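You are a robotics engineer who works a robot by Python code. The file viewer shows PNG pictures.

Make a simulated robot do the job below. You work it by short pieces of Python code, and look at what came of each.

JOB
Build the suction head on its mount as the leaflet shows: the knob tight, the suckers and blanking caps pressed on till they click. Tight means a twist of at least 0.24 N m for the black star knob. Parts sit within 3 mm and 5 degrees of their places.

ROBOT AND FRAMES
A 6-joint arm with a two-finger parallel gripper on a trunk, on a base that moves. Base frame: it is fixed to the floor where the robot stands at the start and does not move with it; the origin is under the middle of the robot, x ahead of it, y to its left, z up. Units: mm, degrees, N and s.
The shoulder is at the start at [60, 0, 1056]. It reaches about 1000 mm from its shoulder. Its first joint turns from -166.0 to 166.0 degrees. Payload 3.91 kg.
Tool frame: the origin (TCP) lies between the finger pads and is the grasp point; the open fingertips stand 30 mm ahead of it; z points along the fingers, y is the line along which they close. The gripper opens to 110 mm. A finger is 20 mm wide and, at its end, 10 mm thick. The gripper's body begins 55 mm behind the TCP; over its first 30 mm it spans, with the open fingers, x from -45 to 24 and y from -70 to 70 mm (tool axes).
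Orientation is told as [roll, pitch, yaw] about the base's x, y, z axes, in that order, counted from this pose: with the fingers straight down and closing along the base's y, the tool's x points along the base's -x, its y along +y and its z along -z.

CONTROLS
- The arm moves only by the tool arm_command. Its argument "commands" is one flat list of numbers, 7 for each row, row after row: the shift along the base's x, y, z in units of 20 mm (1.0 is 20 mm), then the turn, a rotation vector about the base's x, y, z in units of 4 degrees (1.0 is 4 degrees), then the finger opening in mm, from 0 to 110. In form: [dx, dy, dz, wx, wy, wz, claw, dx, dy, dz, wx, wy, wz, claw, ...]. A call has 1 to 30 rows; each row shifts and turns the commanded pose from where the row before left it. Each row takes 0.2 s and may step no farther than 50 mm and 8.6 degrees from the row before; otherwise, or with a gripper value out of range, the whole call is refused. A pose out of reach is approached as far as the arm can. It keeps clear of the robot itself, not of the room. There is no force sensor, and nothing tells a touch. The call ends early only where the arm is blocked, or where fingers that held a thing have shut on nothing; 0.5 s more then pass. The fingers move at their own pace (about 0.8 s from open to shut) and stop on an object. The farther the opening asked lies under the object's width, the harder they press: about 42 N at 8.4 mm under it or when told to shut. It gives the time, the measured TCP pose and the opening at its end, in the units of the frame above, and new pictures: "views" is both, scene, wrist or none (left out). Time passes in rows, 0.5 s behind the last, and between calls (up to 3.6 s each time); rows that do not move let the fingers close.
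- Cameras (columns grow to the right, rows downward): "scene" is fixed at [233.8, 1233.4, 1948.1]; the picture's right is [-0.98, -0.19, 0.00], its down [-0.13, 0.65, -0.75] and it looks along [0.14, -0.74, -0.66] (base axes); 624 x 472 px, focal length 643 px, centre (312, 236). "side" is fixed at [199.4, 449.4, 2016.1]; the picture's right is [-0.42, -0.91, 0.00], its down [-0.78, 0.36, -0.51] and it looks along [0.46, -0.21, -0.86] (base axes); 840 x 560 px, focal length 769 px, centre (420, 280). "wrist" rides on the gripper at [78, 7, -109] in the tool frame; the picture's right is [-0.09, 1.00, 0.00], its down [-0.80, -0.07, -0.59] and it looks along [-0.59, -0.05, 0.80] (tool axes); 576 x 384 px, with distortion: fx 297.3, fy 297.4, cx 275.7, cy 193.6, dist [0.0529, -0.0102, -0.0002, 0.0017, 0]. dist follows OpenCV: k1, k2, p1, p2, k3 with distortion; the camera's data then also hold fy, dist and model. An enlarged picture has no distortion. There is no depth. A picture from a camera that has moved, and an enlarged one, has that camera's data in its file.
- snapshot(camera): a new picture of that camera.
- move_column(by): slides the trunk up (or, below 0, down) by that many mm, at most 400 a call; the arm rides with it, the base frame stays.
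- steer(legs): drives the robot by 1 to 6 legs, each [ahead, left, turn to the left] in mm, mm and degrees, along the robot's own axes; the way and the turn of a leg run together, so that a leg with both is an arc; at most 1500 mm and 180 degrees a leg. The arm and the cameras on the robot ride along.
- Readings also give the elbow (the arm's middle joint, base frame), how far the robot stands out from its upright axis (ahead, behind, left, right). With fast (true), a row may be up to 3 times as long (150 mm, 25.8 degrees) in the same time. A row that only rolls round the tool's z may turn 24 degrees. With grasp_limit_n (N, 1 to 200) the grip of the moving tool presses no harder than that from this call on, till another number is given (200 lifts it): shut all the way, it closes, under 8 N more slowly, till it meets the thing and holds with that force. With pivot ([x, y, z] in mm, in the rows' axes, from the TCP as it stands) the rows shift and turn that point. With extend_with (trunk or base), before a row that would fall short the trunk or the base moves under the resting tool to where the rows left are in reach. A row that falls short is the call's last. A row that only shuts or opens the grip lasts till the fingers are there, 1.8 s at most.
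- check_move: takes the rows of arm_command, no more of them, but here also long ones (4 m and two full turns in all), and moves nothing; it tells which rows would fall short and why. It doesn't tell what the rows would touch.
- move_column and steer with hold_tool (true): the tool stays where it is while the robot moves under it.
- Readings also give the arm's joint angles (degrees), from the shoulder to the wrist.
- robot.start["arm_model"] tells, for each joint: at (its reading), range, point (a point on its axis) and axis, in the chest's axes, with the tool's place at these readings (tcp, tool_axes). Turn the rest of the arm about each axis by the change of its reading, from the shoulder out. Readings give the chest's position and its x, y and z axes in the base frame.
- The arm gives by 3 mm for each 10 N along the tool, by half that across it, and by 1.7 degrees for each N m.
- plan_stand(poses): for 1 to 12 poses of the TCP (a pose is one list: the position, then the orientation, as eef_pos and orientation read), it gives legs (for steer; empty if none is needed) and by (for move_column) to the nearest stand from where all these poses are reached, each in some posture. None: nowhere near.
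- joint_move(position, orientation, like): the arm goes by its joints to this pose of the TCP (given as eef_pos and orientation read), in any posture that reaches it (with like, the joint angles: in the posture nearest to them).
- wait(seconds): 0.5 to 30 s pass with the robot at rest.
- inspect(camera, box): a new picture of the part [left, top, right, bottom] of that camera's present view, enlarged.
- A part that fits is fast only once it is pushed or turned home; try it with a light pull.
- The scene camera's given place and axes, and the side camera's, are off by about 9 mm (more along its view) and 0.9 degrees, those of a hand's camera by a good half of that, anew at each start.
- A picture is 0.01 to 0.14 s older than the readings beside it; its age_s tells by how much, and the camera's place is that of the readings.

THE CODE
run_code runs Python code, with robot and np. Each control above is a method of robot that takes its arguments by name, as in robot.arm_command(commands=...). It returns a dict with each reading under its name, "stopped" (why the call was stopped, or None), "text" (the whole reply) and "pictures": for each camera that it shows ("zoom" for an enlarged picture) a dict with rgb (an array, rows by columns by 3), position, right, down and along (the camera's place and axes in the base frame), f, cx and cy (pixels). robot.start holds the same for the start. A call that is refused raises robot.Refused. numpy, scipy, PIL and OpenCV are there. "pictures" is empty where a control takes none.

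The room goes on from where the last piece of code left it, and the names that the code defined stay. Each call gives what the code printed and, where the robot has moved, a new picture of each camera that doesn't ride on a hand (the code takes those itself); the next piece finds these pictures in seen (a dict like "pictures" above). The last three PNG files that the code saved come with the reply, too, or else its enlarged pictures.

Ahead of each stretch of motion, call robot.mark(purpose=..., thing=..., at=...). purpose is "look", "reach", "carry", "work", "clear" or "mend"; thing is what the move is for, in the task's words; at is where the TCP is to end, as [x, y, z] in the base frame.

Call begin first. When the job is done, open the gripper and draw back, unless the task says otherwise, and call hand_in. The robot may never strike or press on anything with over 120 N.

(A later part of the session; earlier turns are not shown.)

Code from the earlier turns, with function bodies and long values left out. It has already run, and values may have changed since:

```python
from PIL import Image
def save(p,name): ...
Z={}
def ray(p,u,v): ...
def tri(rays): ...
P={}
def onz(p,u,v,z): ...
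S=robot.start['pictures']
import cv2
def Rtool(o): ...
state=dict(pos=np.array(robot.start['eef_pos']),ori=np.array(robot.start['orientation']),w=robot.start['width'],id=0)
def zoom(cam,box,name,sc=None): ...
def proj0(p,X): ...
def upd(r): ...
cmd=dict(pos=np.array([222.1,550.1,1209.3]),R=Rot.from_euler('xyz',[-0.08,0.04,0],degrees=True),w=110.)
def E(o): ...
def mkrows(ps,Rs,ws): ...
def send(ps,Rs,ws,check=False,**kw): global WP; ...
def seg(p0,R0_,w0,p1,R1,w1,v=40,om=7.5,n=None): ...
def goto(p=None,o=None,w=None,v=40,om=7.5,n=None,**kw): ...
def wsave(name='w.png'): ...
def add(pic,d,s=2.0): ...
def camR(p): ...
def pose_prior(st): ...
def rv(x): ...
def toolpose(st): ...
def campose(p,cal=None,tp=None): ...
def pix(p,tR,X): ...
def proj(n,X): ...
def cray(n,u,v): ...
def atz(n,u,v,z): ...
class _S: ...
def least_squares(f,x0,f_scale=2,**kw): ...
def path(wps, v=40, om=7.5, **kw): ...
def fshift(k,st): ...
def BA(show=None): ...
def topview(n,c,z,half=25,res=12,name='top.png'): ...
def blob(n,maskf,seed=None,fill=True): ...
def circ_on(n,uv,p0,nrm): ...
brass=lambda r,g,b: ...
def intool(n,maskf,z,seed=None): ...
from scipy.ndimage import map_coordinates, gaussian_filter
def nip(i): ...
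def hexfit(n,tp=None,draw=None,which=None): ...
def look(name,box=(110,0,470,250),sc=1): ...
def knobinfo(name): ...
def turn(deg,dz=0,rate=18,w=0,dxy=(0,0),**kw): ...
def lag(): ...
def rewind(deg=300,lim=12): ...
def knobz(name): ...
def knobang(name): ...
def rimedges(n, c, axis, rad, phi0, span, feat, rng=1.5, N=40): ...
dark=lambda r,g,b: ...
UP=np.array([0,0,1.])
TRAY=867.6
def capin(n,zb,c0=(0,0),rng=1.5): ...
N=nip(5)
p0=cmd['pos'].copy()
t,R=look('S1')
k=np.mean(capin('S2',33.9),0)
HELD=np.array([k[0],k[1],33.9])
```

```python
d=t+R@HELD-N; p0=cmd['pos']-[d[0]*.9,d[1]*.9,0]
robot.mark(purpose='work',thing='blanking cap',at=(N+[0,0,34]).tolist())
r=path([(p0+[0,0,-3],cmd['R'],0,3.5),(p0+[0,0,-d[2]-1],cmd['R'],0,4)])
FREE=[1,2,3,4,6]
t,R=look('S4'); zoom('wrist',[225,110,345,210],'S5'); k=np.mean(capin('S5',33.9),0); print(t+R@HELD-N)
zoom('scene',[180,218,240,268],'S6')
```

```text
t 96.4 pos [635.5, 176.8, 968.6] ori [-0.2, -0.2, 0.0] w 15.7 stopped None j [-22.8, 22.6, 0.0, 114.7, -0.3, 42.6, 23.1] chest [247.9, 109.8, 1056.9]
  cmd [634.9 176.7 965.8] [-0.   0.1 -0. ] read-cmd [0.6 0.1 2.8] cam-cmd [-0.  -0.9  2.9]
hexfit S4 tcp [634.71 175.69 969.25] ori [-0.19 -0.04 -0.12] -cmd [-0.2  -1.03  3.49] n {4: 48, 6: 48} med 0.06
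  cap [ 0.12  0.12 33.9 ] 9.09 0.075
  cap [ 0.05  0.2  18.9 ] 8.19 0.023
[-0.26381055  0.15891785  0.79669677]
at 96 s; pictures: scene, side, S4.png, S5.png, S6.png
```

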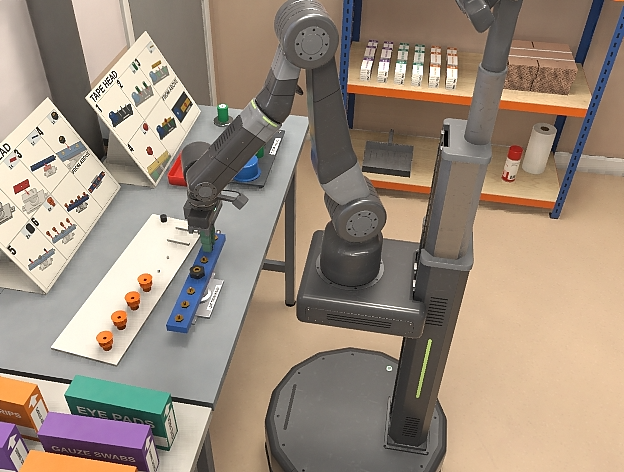

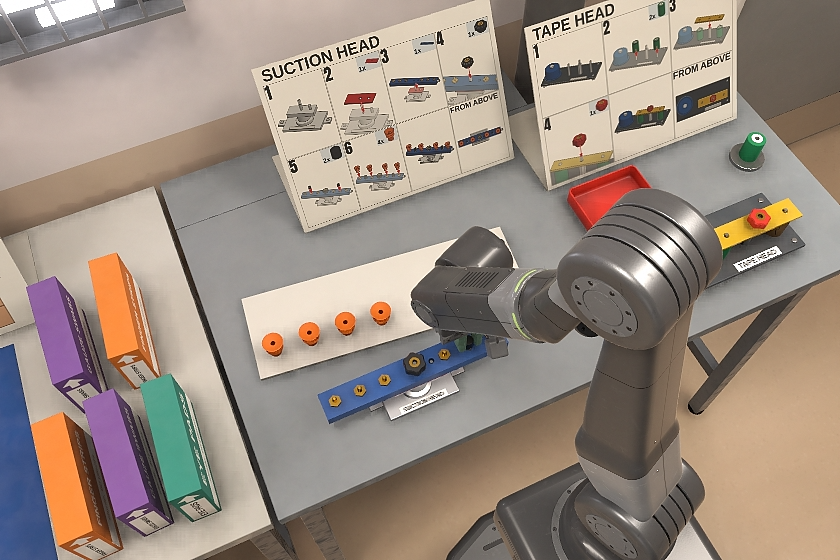

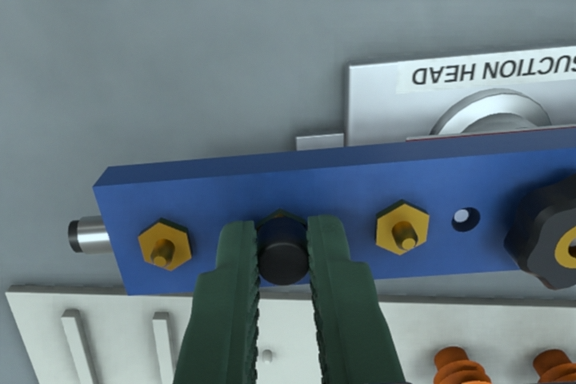

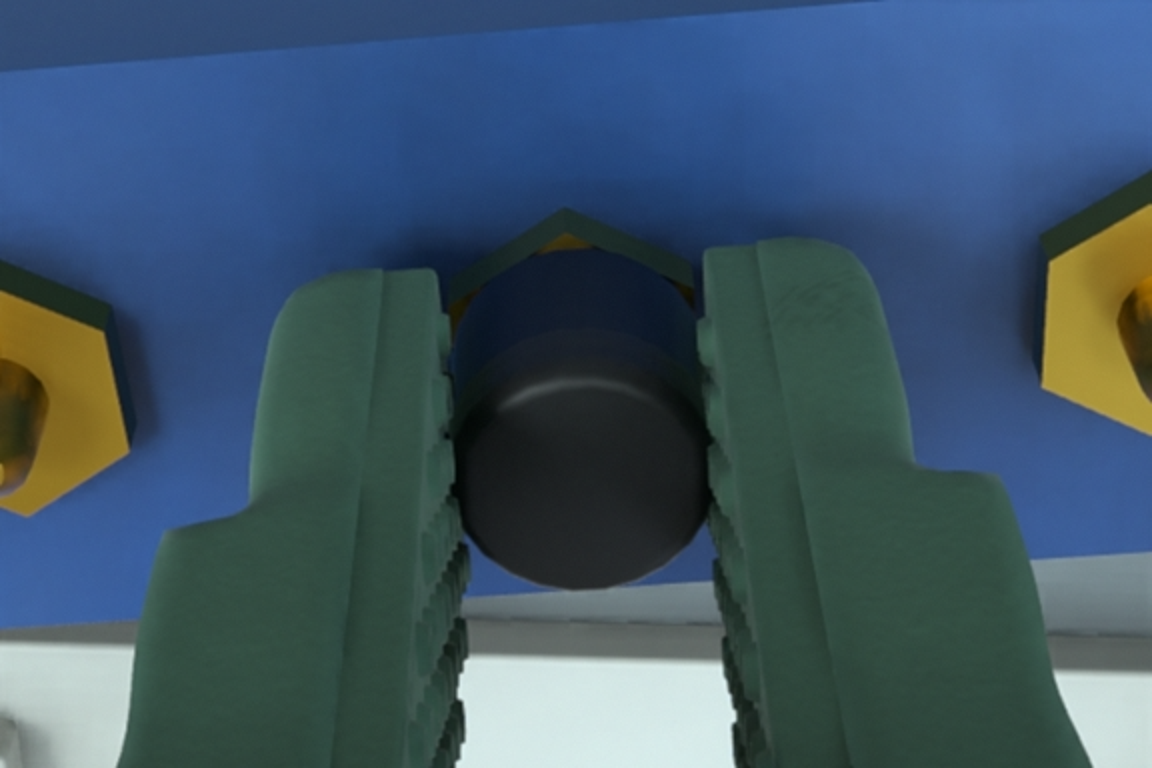

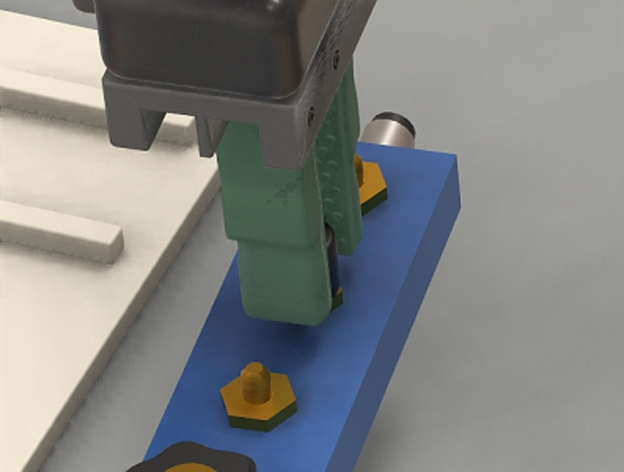

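```python
r=goto(cmd['pos']+[0,0,-5],n=2)
t,R=look('S7'); zoom('wrist',[225,110,345,210],'S8'); k=np.mean(capin('S8',33.9),0); print(t+R@HELD-N)
zoom('scene',[180,218,240,268],'S9')
```

```text
t 97.0 pos [634.3, 177.0, 966.7] ori [-0.1, -0.4, -0.2] w 15.7 stopped None j [-22.8, 22.8, 0.0, 114.8, -0.3, 42.2, 23.1] chest [248.1, 110.2, 1057.0]
  cmd [634.9 176.7 960.8] [-0.   0.1 -0. ] read-cmd [-0.6  0.3  5.9] cam-cmd [ 1.  -1.8  6.2]
hexfit S7 tcp [634.91 175.48 968.32] ori [-0.09 -0.27 -0.08] -cmd [ 0.01 -1.25  7.56] n {4: 48, 6: 48} med 0.06
  cap [ 0.07  0.17 33.9 ] 8.88 0.044
  cap [ 0.06  0.2  18.9 ] 8.22 0.023
[ 0.07902558  0.00526109 -0.12806821]
at 97 s; pictures: scene, side, S7.png, S8.png, S9.png
```

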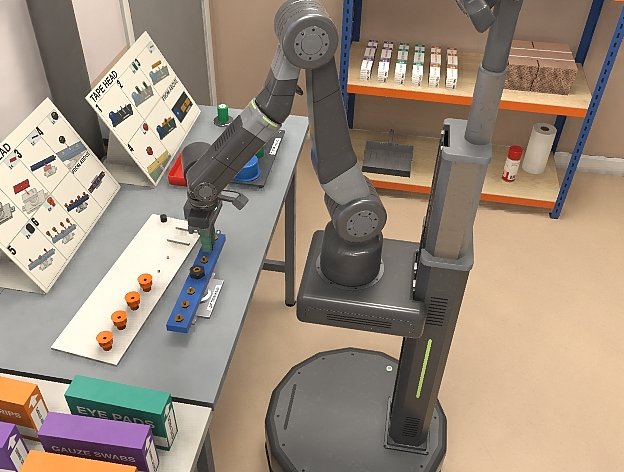

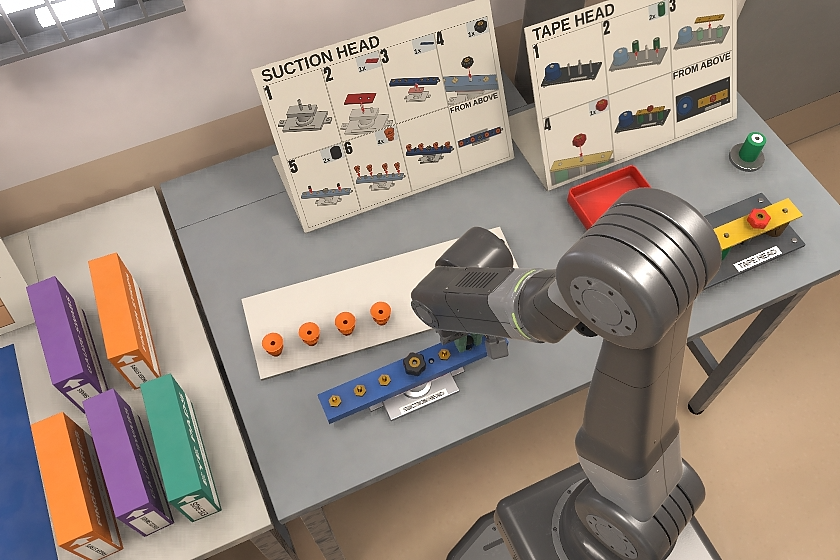

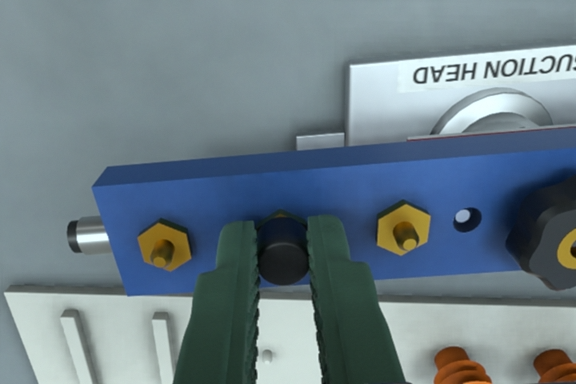

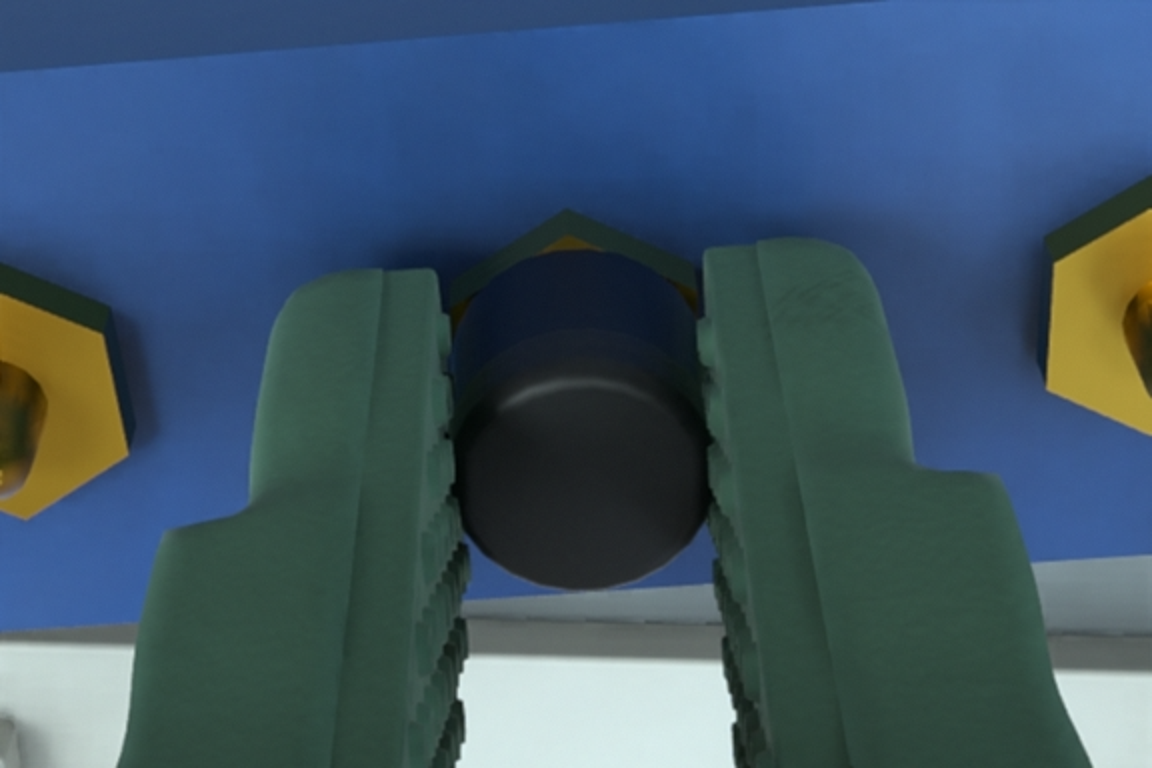

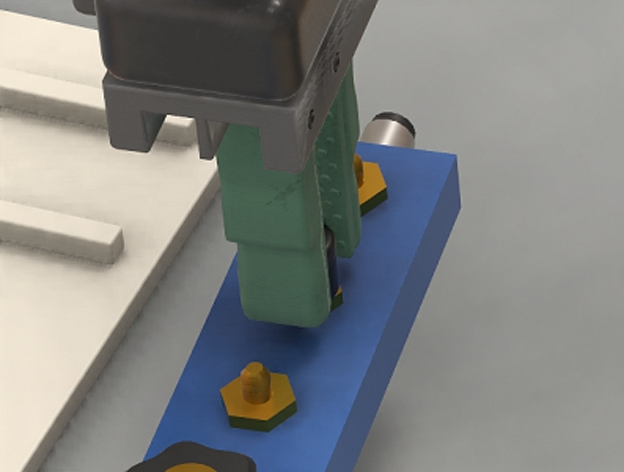

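```python
r=goto(cmd['pos']+[0,0,7.6],n=3)
t,R=look('S10'); zoom('wrist',[225,110,345,210],'S11',1); k=np.mean(capin('S11',33.9),0); print(t+R@HELD-N)
```

```text
t 97.8 pos [634.4, 177.0, 966.7] ori [-0.2, 0.0, -0.1] w 15.7 stopped None j [-22.8, 22.6, 0.0, 114.7, -0.2, 42.6, 23.0] chest [248.6, 109.5, 1054.5]
  cmd [634.9 176.7 968.4] [-0.   0.1 -0. ] read-cmd [-0.5  0.3 -1.7] cam-cmd [ 1.4 -1.2 -0.3]
hexfit S10 tcp [635.1  175.53 968.34] ori [-0.17  0.05 -0.13] -cmd [ 0.2  -1.2  -0.02] n {4: 48, 6: 48} med 0.06
  cap [ 0.09  0.2  33.9 ] 8.96 0.044
  cap [ 0.07  0.2  18.9 ] 8.23 0.023
[ 0.08081445  0.01086756 -0.10935787]
at 98 s; pictures: scene, side, S10.png, S11.png
```

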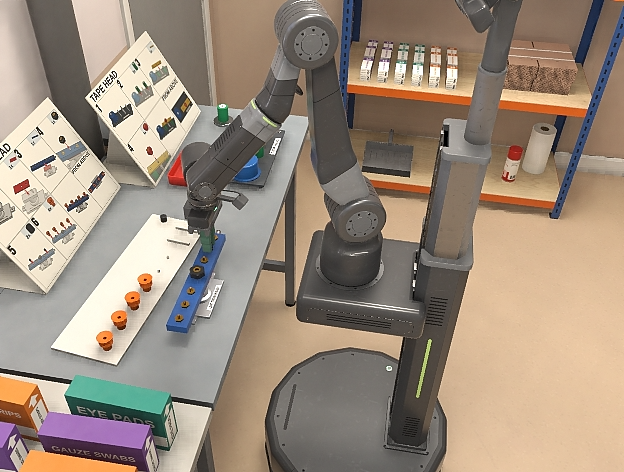

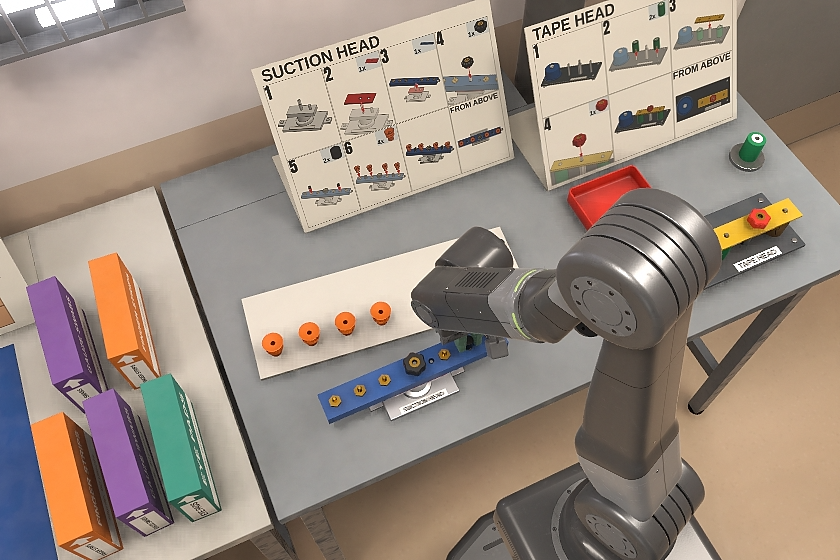

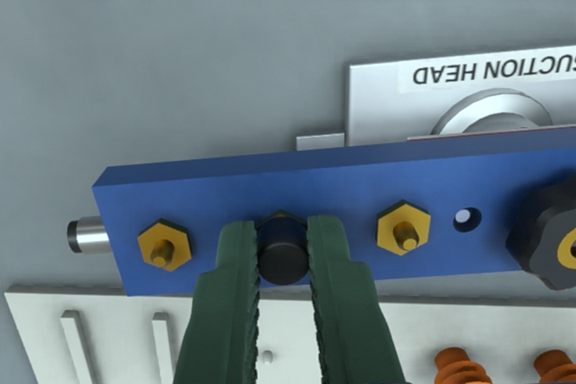

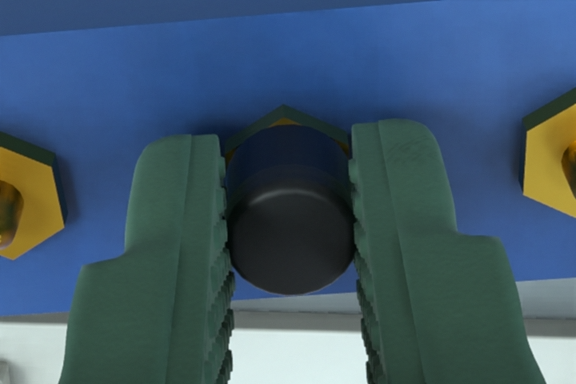

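```python
robot.mark(purpose='clear',thing='blanking cap',at=(N+[0,0,60]).tolist())
r=goto(w=30,n=1)
t,R=look('S12'); print(t+R@HELD-N)
```

```text
t 98.8 pos [635.7, 176.0, 969.1] ori [-0.1, 0.1, -0.1] w 30.6 stopped None j [-22.7, 22.7, 0.0, 114.5, -0.1, 42.9, 22.9] chest [248.4, 109.6, 1054.9]
  cmd [634.9 176.7 968.4] [-0.   0.1 -0. ] read-cmd [ 0.8 -0.7  0.7] cam-cmd [ 1.5 -0.2  0.6]
hexfit S12 tcp [635.74 175.9  969.17] ori [-0.12  0.17 -0.09] -cmd [ 0.83 -0.82  0.81] n {4: 48, 6: 48} med 0.05
[0.64431416 0.41562571 0.7241212 ]
at 99 s; pictures: scene, side, S12.png
```

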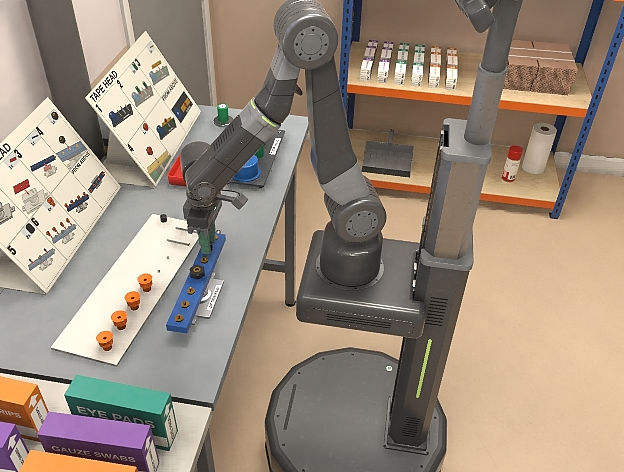

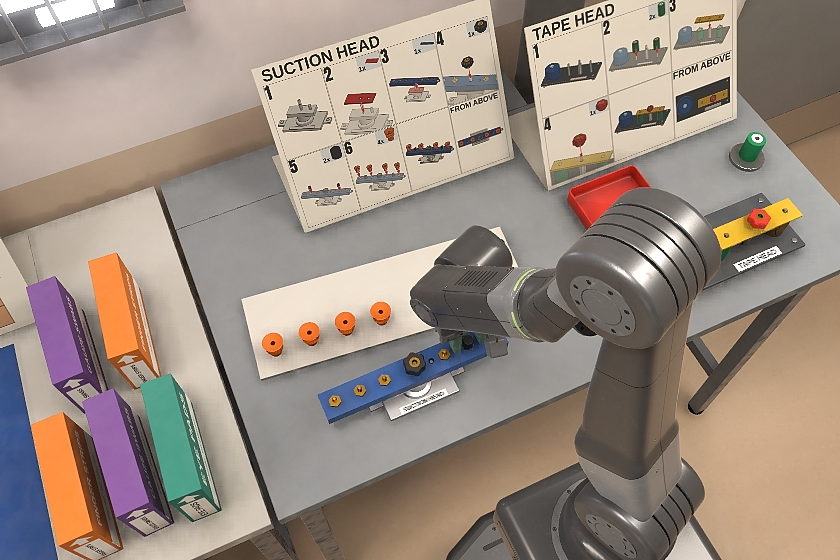

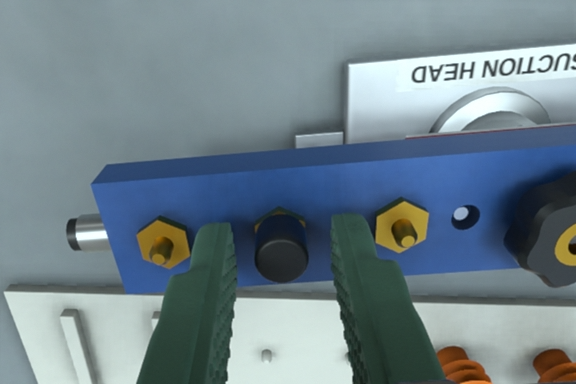

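```python
p0=cmd['pos'].copy()
robot.mark(purpose='reach',thing='blanking cap',at=[807.5,24.9,901.3])
r=path([(p0+[0,0,28],[0,0.1,0],30,20),([690,128,1000],[0,0.1,0],30),([795,36,955],[0,0.1,0],30),([807.3,25.8,922],[0,0.1,0],30,22),([807.3,25.8,900.6],[0,0.1,0],30,10)])
zoom('wrist',[225,110,345,210],'T1',1); t,R=toolpose(state); print(t); capin('T1',33.7,rng=2.5)
r=goto(w=0,n=1); t2,R=toolpose(state); print(t2)
zoom('wrist',[225,110,345,210],'T2',1); capin('T2',33.7)
```

```text
t 102.4 pos [806.7, 24.3, 901.8] ori [-0.1, 0.1, -0.1] w 30.6 stopped None j [2.2, 46.0, 0.0, 87.6, -0.2, 46.5, -2.0] chest [249.4, 109.0, 1055.8]
  cmd [807.3  25.8 900.6] [0.  0.1 0. ] read-cmd [-0.6 -1.5  1.2] cam-cmd [ 0.2 -2.6 -0. ]
[807.03611411  23.771833   901.14080985]
  cap [-0.37  0.56 33.7 ] 8.37 0.027
  cap [-0.44  0.54 18.7 ] 8.17 0.024
t 103.4 pos [807.0, 24.1, 902.3] ori [-0.1, 0.2, -0.1] w 15.1 stopped None j [2.2, 45.9, 0.0, 87.6, -0.2, 46.6, -2.0] chest [249.5, 109.0, 1055.8]
  cmd [807.3  25.8 900.6] [0.  0.1 0. ] read-cmd [-0.3 -1.7  1.7] cam-cmd [ 0.5 -0.8  0.4]
[807.37929805  24.54764319 901.65183281]
  cap [-1.01  0.06 33.7 ] 8.57 0.026
  cap [-1.2   0.26 18.7 ] 8.23 0.025
at 103 s; pictures: scene, side, T1.png, T2.png
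```

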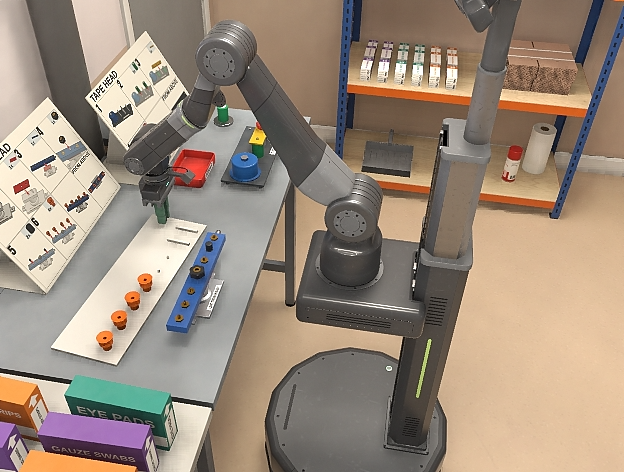

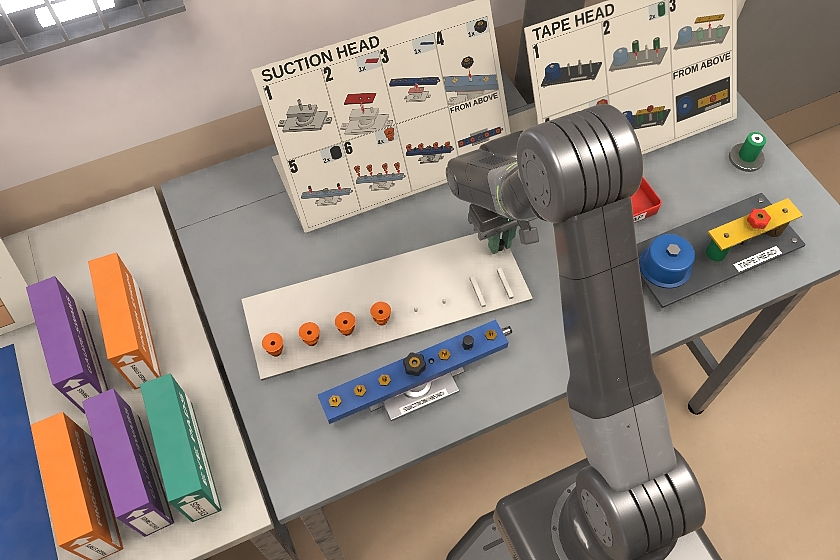

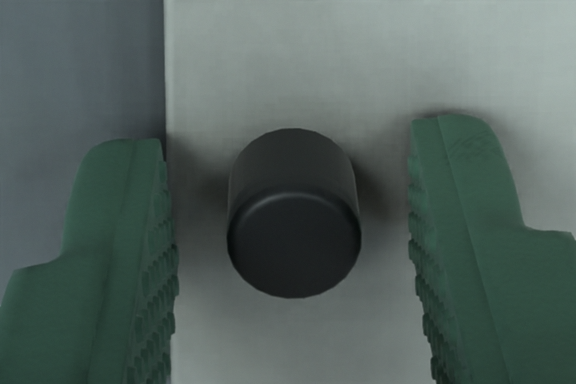

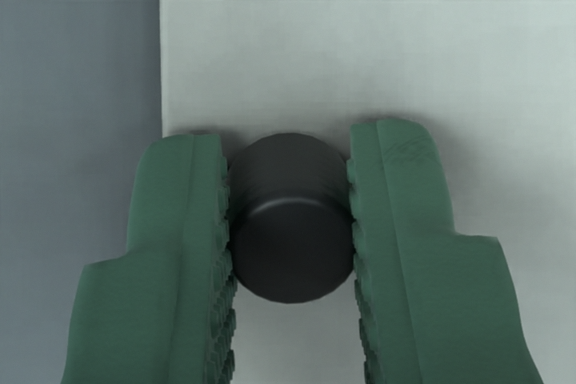

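```python
N=nip(2)
robot.mark(purpose='carry',thing='blanking cap',at=(N+[-1,0,47]).tolist())
p0=cmd['pos'].copy()
r=path([(p0+[0,0,35],[0,0.1,0],0,20),([760,120,990],[0,0.1,0],0),([645,337,998],[0.1,0.1,0],0),(N+[-1.1,0.6,46.5],[0.1,0.1,0],0,12)],v=40)
FREE=[1,3,4,6]
t,R=look('T3'); zoom('wrist',[225,110,345,210],'T4',1); k=np.mean(capin('T4',33.8,(-1,0)),0); HELD=np.array([k[0],k[1],33.8]); print(t+R@HELD-N)
```

```text
t 107.5 pos [633.9, 355.6, 980.7] ori [0.0, 0.1, 0.0] w 15.1 stopped None j [-46.3, 28.3, 0.0, 102.0, 0.1, 49.7, 46.3] chest [247.6, 110.6, 1055.9]
  cmd [633.6 356.2 981. ] [ 0.1  0.1 -0. ] read-cmd [ 0.3 -0.6 -0.3] cam-cmd [-1.   0.7  0.6]
hexfit T3 tcp [632.91 355.77 982.08] ori [ 0.01  0.18 -0.04] -cmd [-0.72 -0.46  1.03] n {1: 48, 3: 48} med 0.06
  cap [-1.11  0.07 33.8 ] 8.2 0.022
  cap [-1.34  0.27 18.8 ] 8.25 0.02
[-0.70550338  0.31702332 13.73083323]
at 108 s; pictures: scene, side, T3.png, T4.png
```

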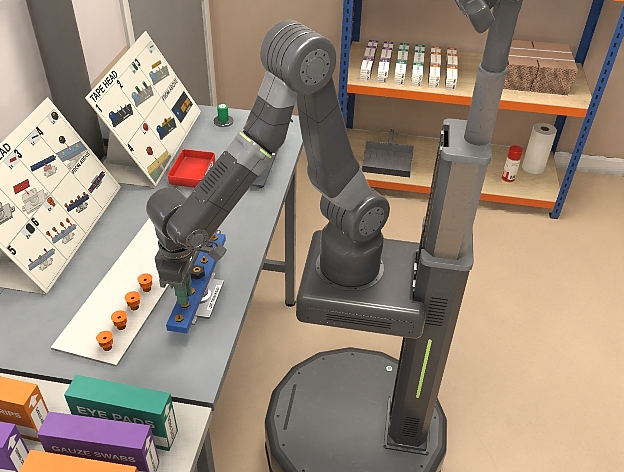

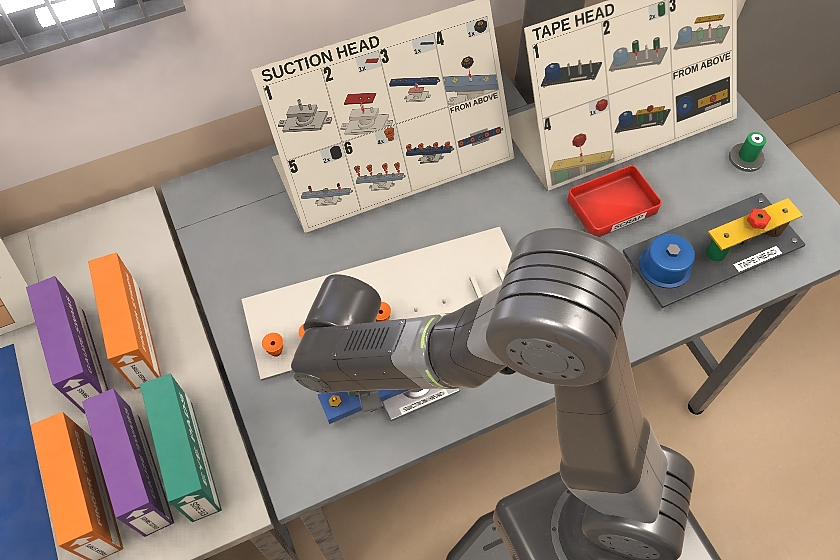

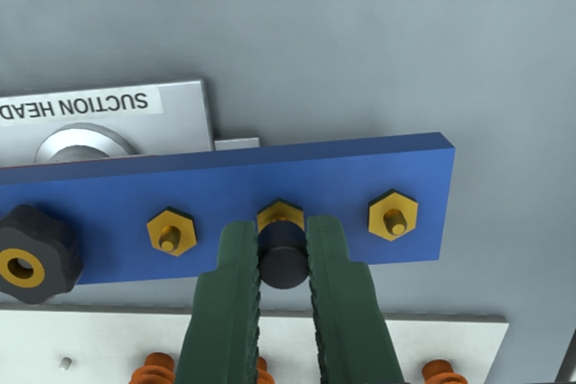

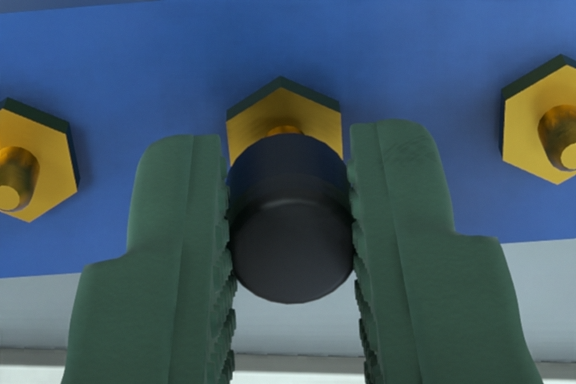

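```python
d=t+R@HELD-N; p0=cmd['pos']-[d[0]*.9,d[1]*.9,0]; ZN=p0[2]-d[2]
robot.mark(purpose='work',thing='blanking cap',at=(N+[-1,0,34]).tolist())
r=path([(p0+[0,0,-3],cmd['R'],0,3.5),(p0+[0,0,-d[2]-6.5],cmd['R'],0,4)])
t,R=look('T5'); zoom('wrist',[225,110,345,210],'T6',1); k=np.mean(capin('T6',33.8,(-1,0)),0); print(t+R@HELD-N)
```

```text
t 108.9 pos [634.0, 355.4, 967.8] ori [0.2, -0.1, 0.0] w 15.1 stopped None j [-46.1, 30.0, 0.0, 102.7, 0.1, 47.1, 46.1] chest [247.7, 110.8, 1056.4]
  cmd [634.3 355.9 960.8] [ 0.1  0.1 -0. ] read-cmd [-0.3 -0.5  7. ] cam-cmd [ 0.5 -0.2  5.9]
hexfit T5 tcp [633.86 355.45 967.78] ori [ 0.23 -0.03 -0.01] -cmd [-0.41 -0.5   6.96] n {1: 48, 3: 48} med 0.06
  cap [-1.15  0.08 33.8 ] 8.83 0.044
  cap [-1.33  0.26 18.8 ] 8.19 0.035
[ 0.36892662  0.12284396 -0.56935456]
at 109 s; pictures: scene, side, T5.png, T6.png
```

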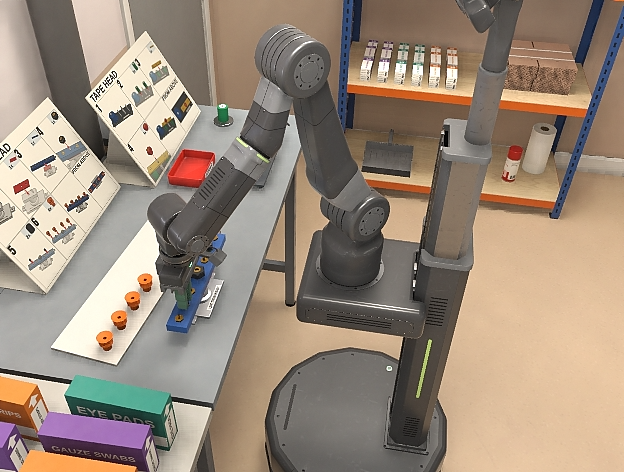

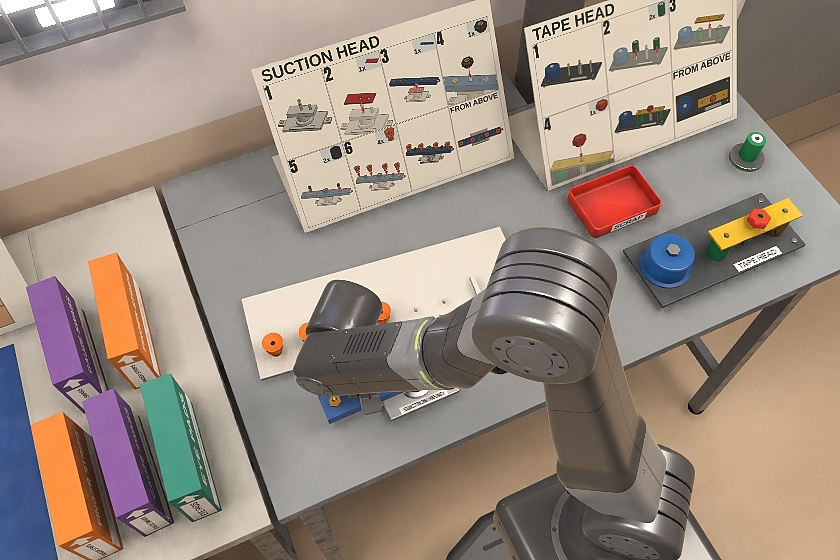

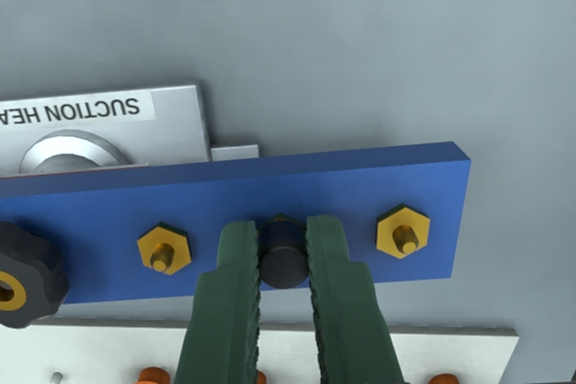

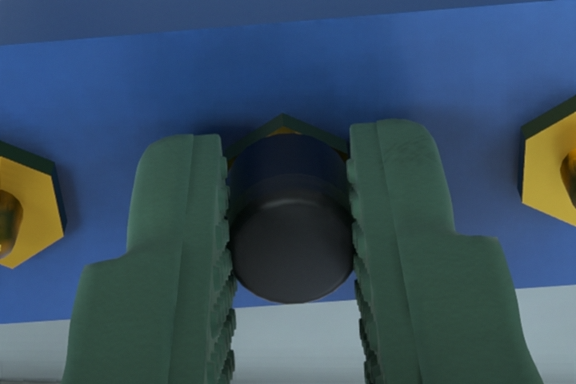

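```python
def pullcheck(t,name,wopen,extra=0.7):
    z0=t[2]
    r=goto([cmd['pos'][0],cmd['pos'][1],z0+extra],n=3)
    t1,R=look(name+'a'); print('rise under pull',round(t1[2]-z0,2))
    return t1
t1=pullcheck(t,'T7',30)
if t1[2]-t[2]<0.25:
    robot.mark(purpose='clear',thing='blanking cap',at=(N+[0,0,60]).tolist())
    r=goto(w=30,n=1); t2,R=look('T8'); print('spring-back',t2[2]-t1[2])
orange=lambda r,g,b:(r-b)/(r+g+b+20)
for n_,k in (('B5','su4h'),('A3','su4h'),('A3','su3h'),('G3','su3h')):
    c=P[k].copy(); c[2]=TRAY
    print(n_,k,'bottom',circ_on(n_,rimedges(n_,c,UP,9.5,0,50,orange,2),c,UP))
    c[2]=TRAY+34; print(n_,k,'top',circ_on(n_,rimedges(n_,c,UP,17.3,180,80,orange,2),c,UP))
im=np.array(Image.open('A3.png'))
for z,rad in((0,9.5),(17,15),(25,15),(34,17)):
    ph=np.linspace(0,2*np.pi,60); c=P['su3h'].copy(); c[2]=TRAY+z
    for u,v in proj('A3',c+rad*np.stack([np.cos(ph),np.sin(ph),0*ph],1)): cv2.circle(im,(int(u),int(v)),1,(0,0,255),-1)
Image.fromarray(im).save('top.png')
```

```text
t 109.7 pos [634.1, 355.3, 967.8] ori [0.1, 0.0, -0.1] w 15.1 stopped None j [-46.1, 29.8, 0.0, 102.8, 0.2, 47.3, 46.1] chest [249.1, 110.7, 1056.3]
  cmd [634.3 355.9 968.5] [ 0.1  0.1 -0. ] read-cmd [-0.2 -0.6 -0.7] cam-cmd [ 1.3  0.7 -1. ]
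hexfit T7a tcp [633.99 355.49 967.77] ori [ 0.09  0.12 -0.13] -cmd [-0.28 -0.45 -0.71] n {1: 48, 3: 48} med 0.07
rise under pull -0.01
t 110.6 pos [635.1, 355.1, 969.3] ori [0.0, 0.0, -0.1] w 30.2 stopped None j [-46.0, 29.7, 0.0, 102.6, 0.2, 47.7, 46.0] chest [248.9, 110.6, 1056.7]
  cmd [634.3 355.9 968.5] [ 0.1  0.1 -0. ] read-cmd [ 0.8 -0.8  0.8] cam-cmd [ 0.6 -0.9  0.8]
hexfit T8 tcp [634.36 355.16 970.09] ori [ 0.05  0.15 -0.13] -cmd [ 0.09 -0.79  1.61] n {1: 48, 3: 48} med 0.07
spring-back 2.318004799460823
B5 su4h bottom (array([761.67429346, 269.2112379 , 867.6       ]), np.float64(9.40548655400273), 0.015256374516921412)
B5 su4h top (array([761.80028682, 269.9152676 , 901.6       ]), np.float64(16.96355780209282), 0.01897474623926243)
A3 su4h bottom (array([761.6920756 , 269.37542616, 867.6       ]), np.float64(9.366294866618986), 0.031880216817065765)
A3 su4h top (array([762.41110547, 269.4529255 , 901.6       ]), np.float64(16.89683199832068), 0.02768092011802814)
A3 su3h bottom (array([768.61417015, 328.93235556, 867.6       ]), np.float64(9.471861767539892), 0.028178000756299504)
A3 su3h top (array([769.2152314 , 329.23277726, 901.6       ]), np.float64(16.901939075269105), 0.03304947869120056)
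G3 su3h bottom (array([768.52251058, 329.13412039, 867.6       ]), np.float64(9.298709007996612), 0.03169029395776857)
G3 su3h top (array([768.13371403, 329.6260354 , 901.6       ]), np.float64(16.994006170593014), 0.04240504428618941)
at 111 s; pictures: scene, side, T7a.png, T8.png, top.png
```

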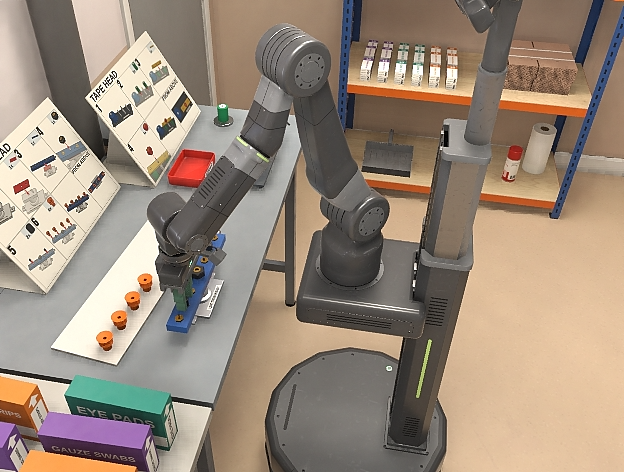

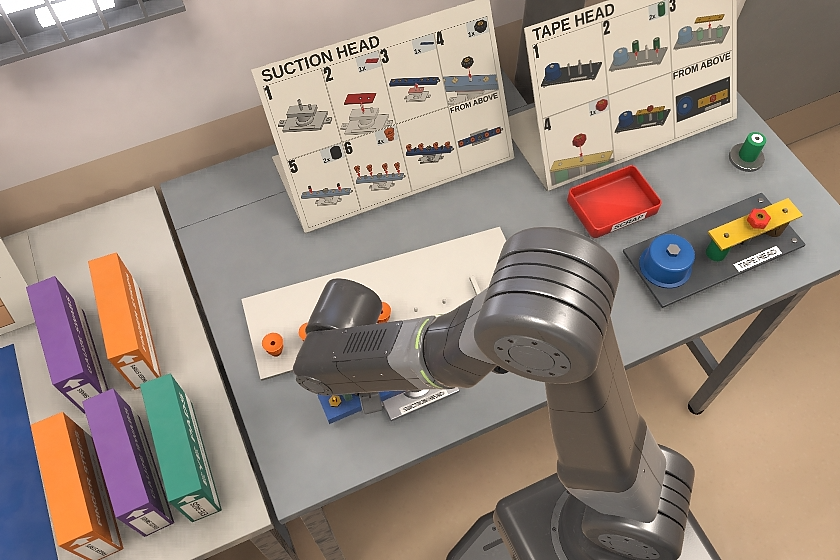

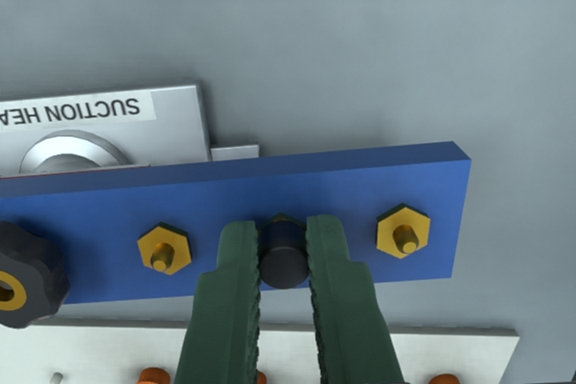

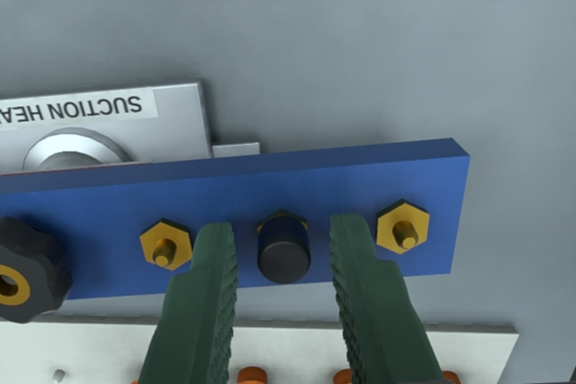

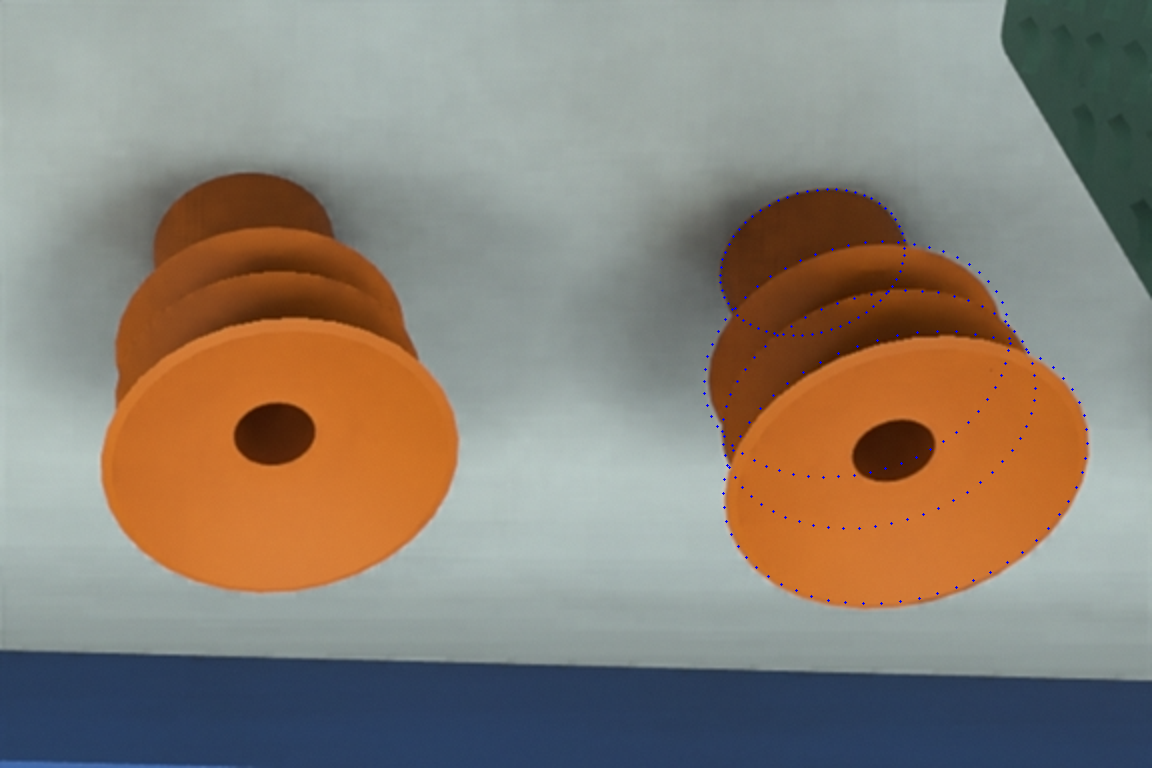

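```python
SH=34.7
hole=lambda r,g,b:-np.log(r+10)
def suckin(n,zt,c0=(0,0),rng=2.0,full=True):
    # sucker in the tool frame; zt = tool z of its lip
    t,R=toolpose(Z[n]['state']); ax=-R[:,2]; out={}; c0=np.array(c0,float)
    for nm,z,rad,ph,sp,ft in(('hole',zt+3.85,3.8,0,175,hole),('hole',zt+3.85,3.8,0,175,hole),('lip',zt,16.9,180,55,orange),('bot',zt+SH,9.4,0,45,orange)):
        c=t+R@[c0[0],c0[1],z]; c_,r_,e=circ_on(n,rimedges(n,c,ax,rad,ph,sp,ft,rng),c,ax); k=R.T@(c_-t)
        if nm=='bot': k[0]+=r_-rad
        if nm=='lip': k[0]-=r_-rad
        if nm=='hole': c0=k[:2].copy()
        out[nm]=(k,r_,e)
    print('  '+' | '.join(f'{a} {b[0].round(2)} r{b[1]:.2f} e{b[2]:.2f}' for a,b in out.items()))
    return {a:b[0] for a,b in out.items()}
SBOX=[200,85,380,225]
def to_sucker(k,name,lift=28):
    c=P[k].copy(); c[2]=TRAY+SH+16; p0=cmd['pos'].copy(); h=c+[0,0.6,24]
    robot.mark(purpose='reach',thing='sucker',at=c.tolist())
    m=p0*0.6+h*0.4; m[2]=p0[2]+lift+2; m2=p0*0.07+h*0.93; m2[2]=h[2]+25
    r=path([(p0+[0,0,lift],[0.1,0.1,0],cmd['w'],20),(m,[0.1,0.1,0],48),(m2,[0.1,0.1,0],48),(h,[0.1,0.1,0],48,20)])
    zoom('wrist',SBOX,name,1); t,R=toolpose(state); t=t.copy(); t[2]=(t[2]+cmd['pos'][2]+0.6)/2
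    o=suckin(name,t[2]-TRAY-SH); print(t+R@o['hole'],P[k]); return R@o['hole']
dd=to_sucker('su1h','U1')
```

```text
t 112.9 pos [782.0, 447.7, 942.4] ori [-0.1, 0.0, -0.1] w 48.3 stopped None j [-41.8, 49.3, 0.0, 71.2, 0.1, 59.5, 41.8] chest [249.5, 111.0, 1056.7]
  cmd [782.5 448.8 942.3] [ 0.1  0.1 -0. ] read-cmd [-0.5 -1.1  0.1] cam-cmd [ 1.5 -2.   2.2]
  hole [ 0.67  0.87 44.67] r3.84 e0.03 | lip [ 0.66  0.89 40.82] r16.87 e0.03 | bot [ 0.57  0.84 75.52] r9.60 e0.03
[782.05578368 448.11168361 898.45101662] [782.45361068 448.19110776 898.36646547]
at 113 s; pictures: scene, side, U1.png
```

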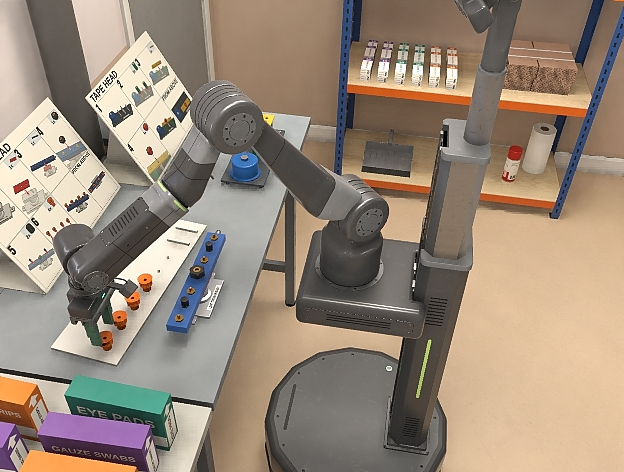

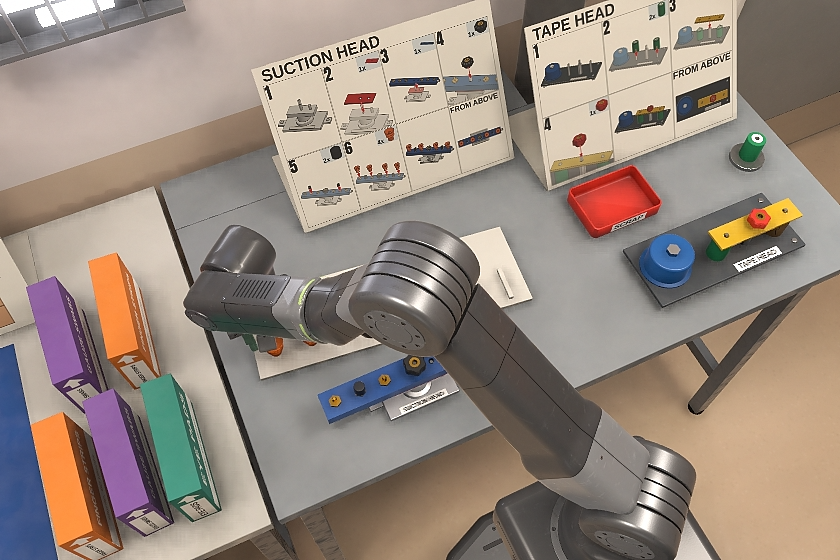

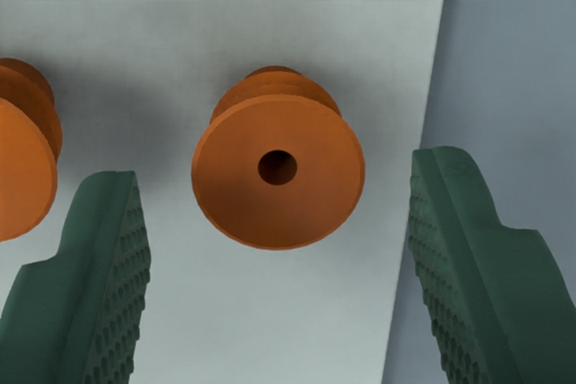

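```python
def grab_sucker(dd,name):
    c=cmd['pos']+[dd[0],dd[1]-0.2,dd[2]+3.85+16]
    r=goto(c,w=44,v=10); ta=toolpose(state)[0]
    r=goto(w=0,n=1); tb=toolpose(state)[0]
    zt=(ta[2]+tb[2]+cmd['pos'][2]+0.7)/3-TRAY-SH
    zoom('wrist',SBOX,name,1); return zt,suckin(name,zt)
zt,o=grab_sucker(dd,'U2')
zoom('scene',[75,310,135,360],'U3')
```

```text
t 114.1 pos [782.2, 448.7, 918.5] ori [-0.1, 0.1, -0.1] w 44.2 stopped None j [-41.9, 51.3, 0.0, 71.9, 0.1, 56.8, 42.0] chest [249.5, 111.1, 1056.6]
  cmd [781.7 449.4 917.5] [ 0.1  0.1 -0. ] read-cmd [ 0.5 -0.7  1. ] cam-cmd [ 1.7 -0.4  1.8]
t 115.2 pos [782.5, 448.2, 918.6] ori [-0.1, 0.1, -0.2] w 29.7 stopped None j [-42.0, 51.3, 0.0, 72.0, 0.0, 56.7, 42.1] chest [249.5, 111.0, 1056.6]
  cmd [781.7 449.4 917.5] [ 0.1  0.1 -0. ] read-cmd [ 0.8 -1.2  1.1] cam-cmd [ 1.2 -2.   0.3]
  hole [ 0.1   0.22 19.92] r3.86 e0.03 | lip [ 0.08  0.24 16.07] r16.84 e0.02 | bot [ 0.18  0.26 50.77] r9.40 e0.02
at 115 s; pictures: scene, side, U2.png, U3.png
```

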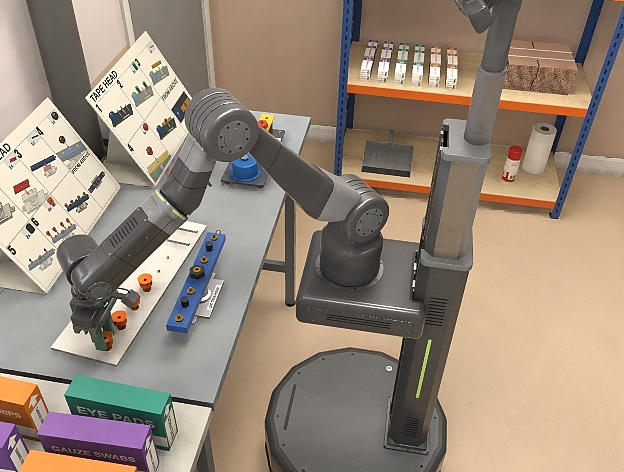

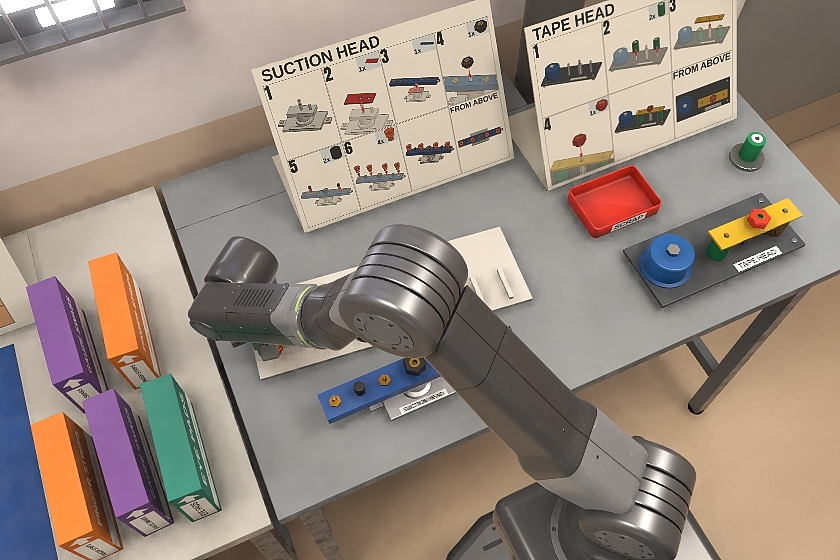

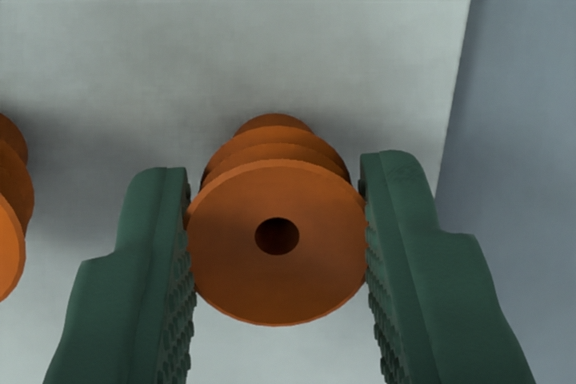

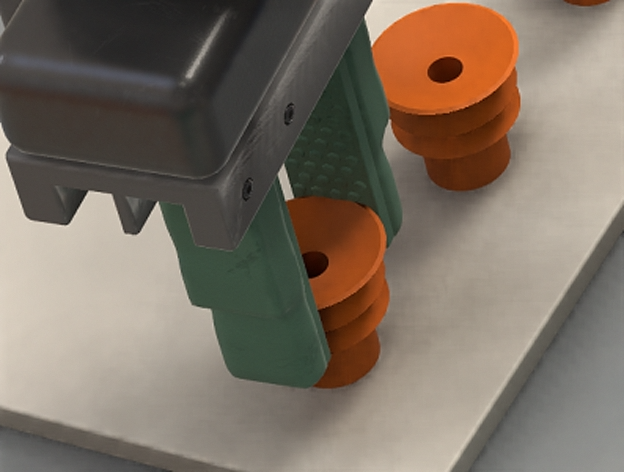

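```python
def carry_sucker(i,zt,o,name):
    global N,HELD
    N=nip(i); p0=cmd['pos'].copy(); b=o['bot']
    h=N+[b[0]+0.2,-b[1]+0.8,zt+SH+13]
    robot.mark(purpose='carry',thing='sucker',at=h.tolist())
    m=p0*0.55+h*0.45; m[2]=h[2]+8; m2=p0*0.08+h*0.92; m2[2]=h[2]+13
    r=path([(p0+[0,0,15],cmd['R'],0,12),(p0+[0,0,45],cmd['R'],0,25),(m,cmd['R'],0),(m2,cmd['R'],0),(h,cmd['R'],0,12)],v=35)
    t,R=look(name+'a',(60,0,510,250)); zoom('wrist',SBOX,name+'b',1); o=suckin(name+'b',zt,o['hole'][:2]); HELD=o['bot']; print(t+R@HELD-N)
    u,v=pix(dict(S['scene'],sc=1),campose(dict(cam='scene')),N+[0,0,25]); zoom('scene',[u-30,v-23,u+30,v+23],name+'c')
    return t,R,o
t,R,o=carry_sucker(1,zt,o,'U4')
```

```text
t 117.7 pos [634.2, 394.2, 998.9] ori [-0.1, 0.0, -0.2] w 29.7 stopped None j [-49.8, 29.2, 0.0, 96.6, -0.1, 54.3, 49.9] chest [248.8, 110.7, 1056.6]
  cmd [635.1 396.2 998.3] [ 0.1  0.1 -0. ] read-cmd [-0.9 -2.   0.6] cam-cmd [ 0.8 -0.8  1.6]
hexfit U4a tcp [634.83 395.64 999.75] ori [-0.12  0.06 -0.12] -cmd [-0.24 -0.53  1.43] n {1: 29, 3: 48} med 0.1
  hole [ 0.09  0.21 19.92] r3.85 e0.02 | lip [ 0.12  0.24 16.07] r17.07 e0.03 | bot [ 0.49  0.22 50.77] r8.47 e0.11
[-0.4110338   0.12159353 14.42875418]
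at 118 s; pictures: scene, side, U4a.png, U4b.png, U4c.png
```

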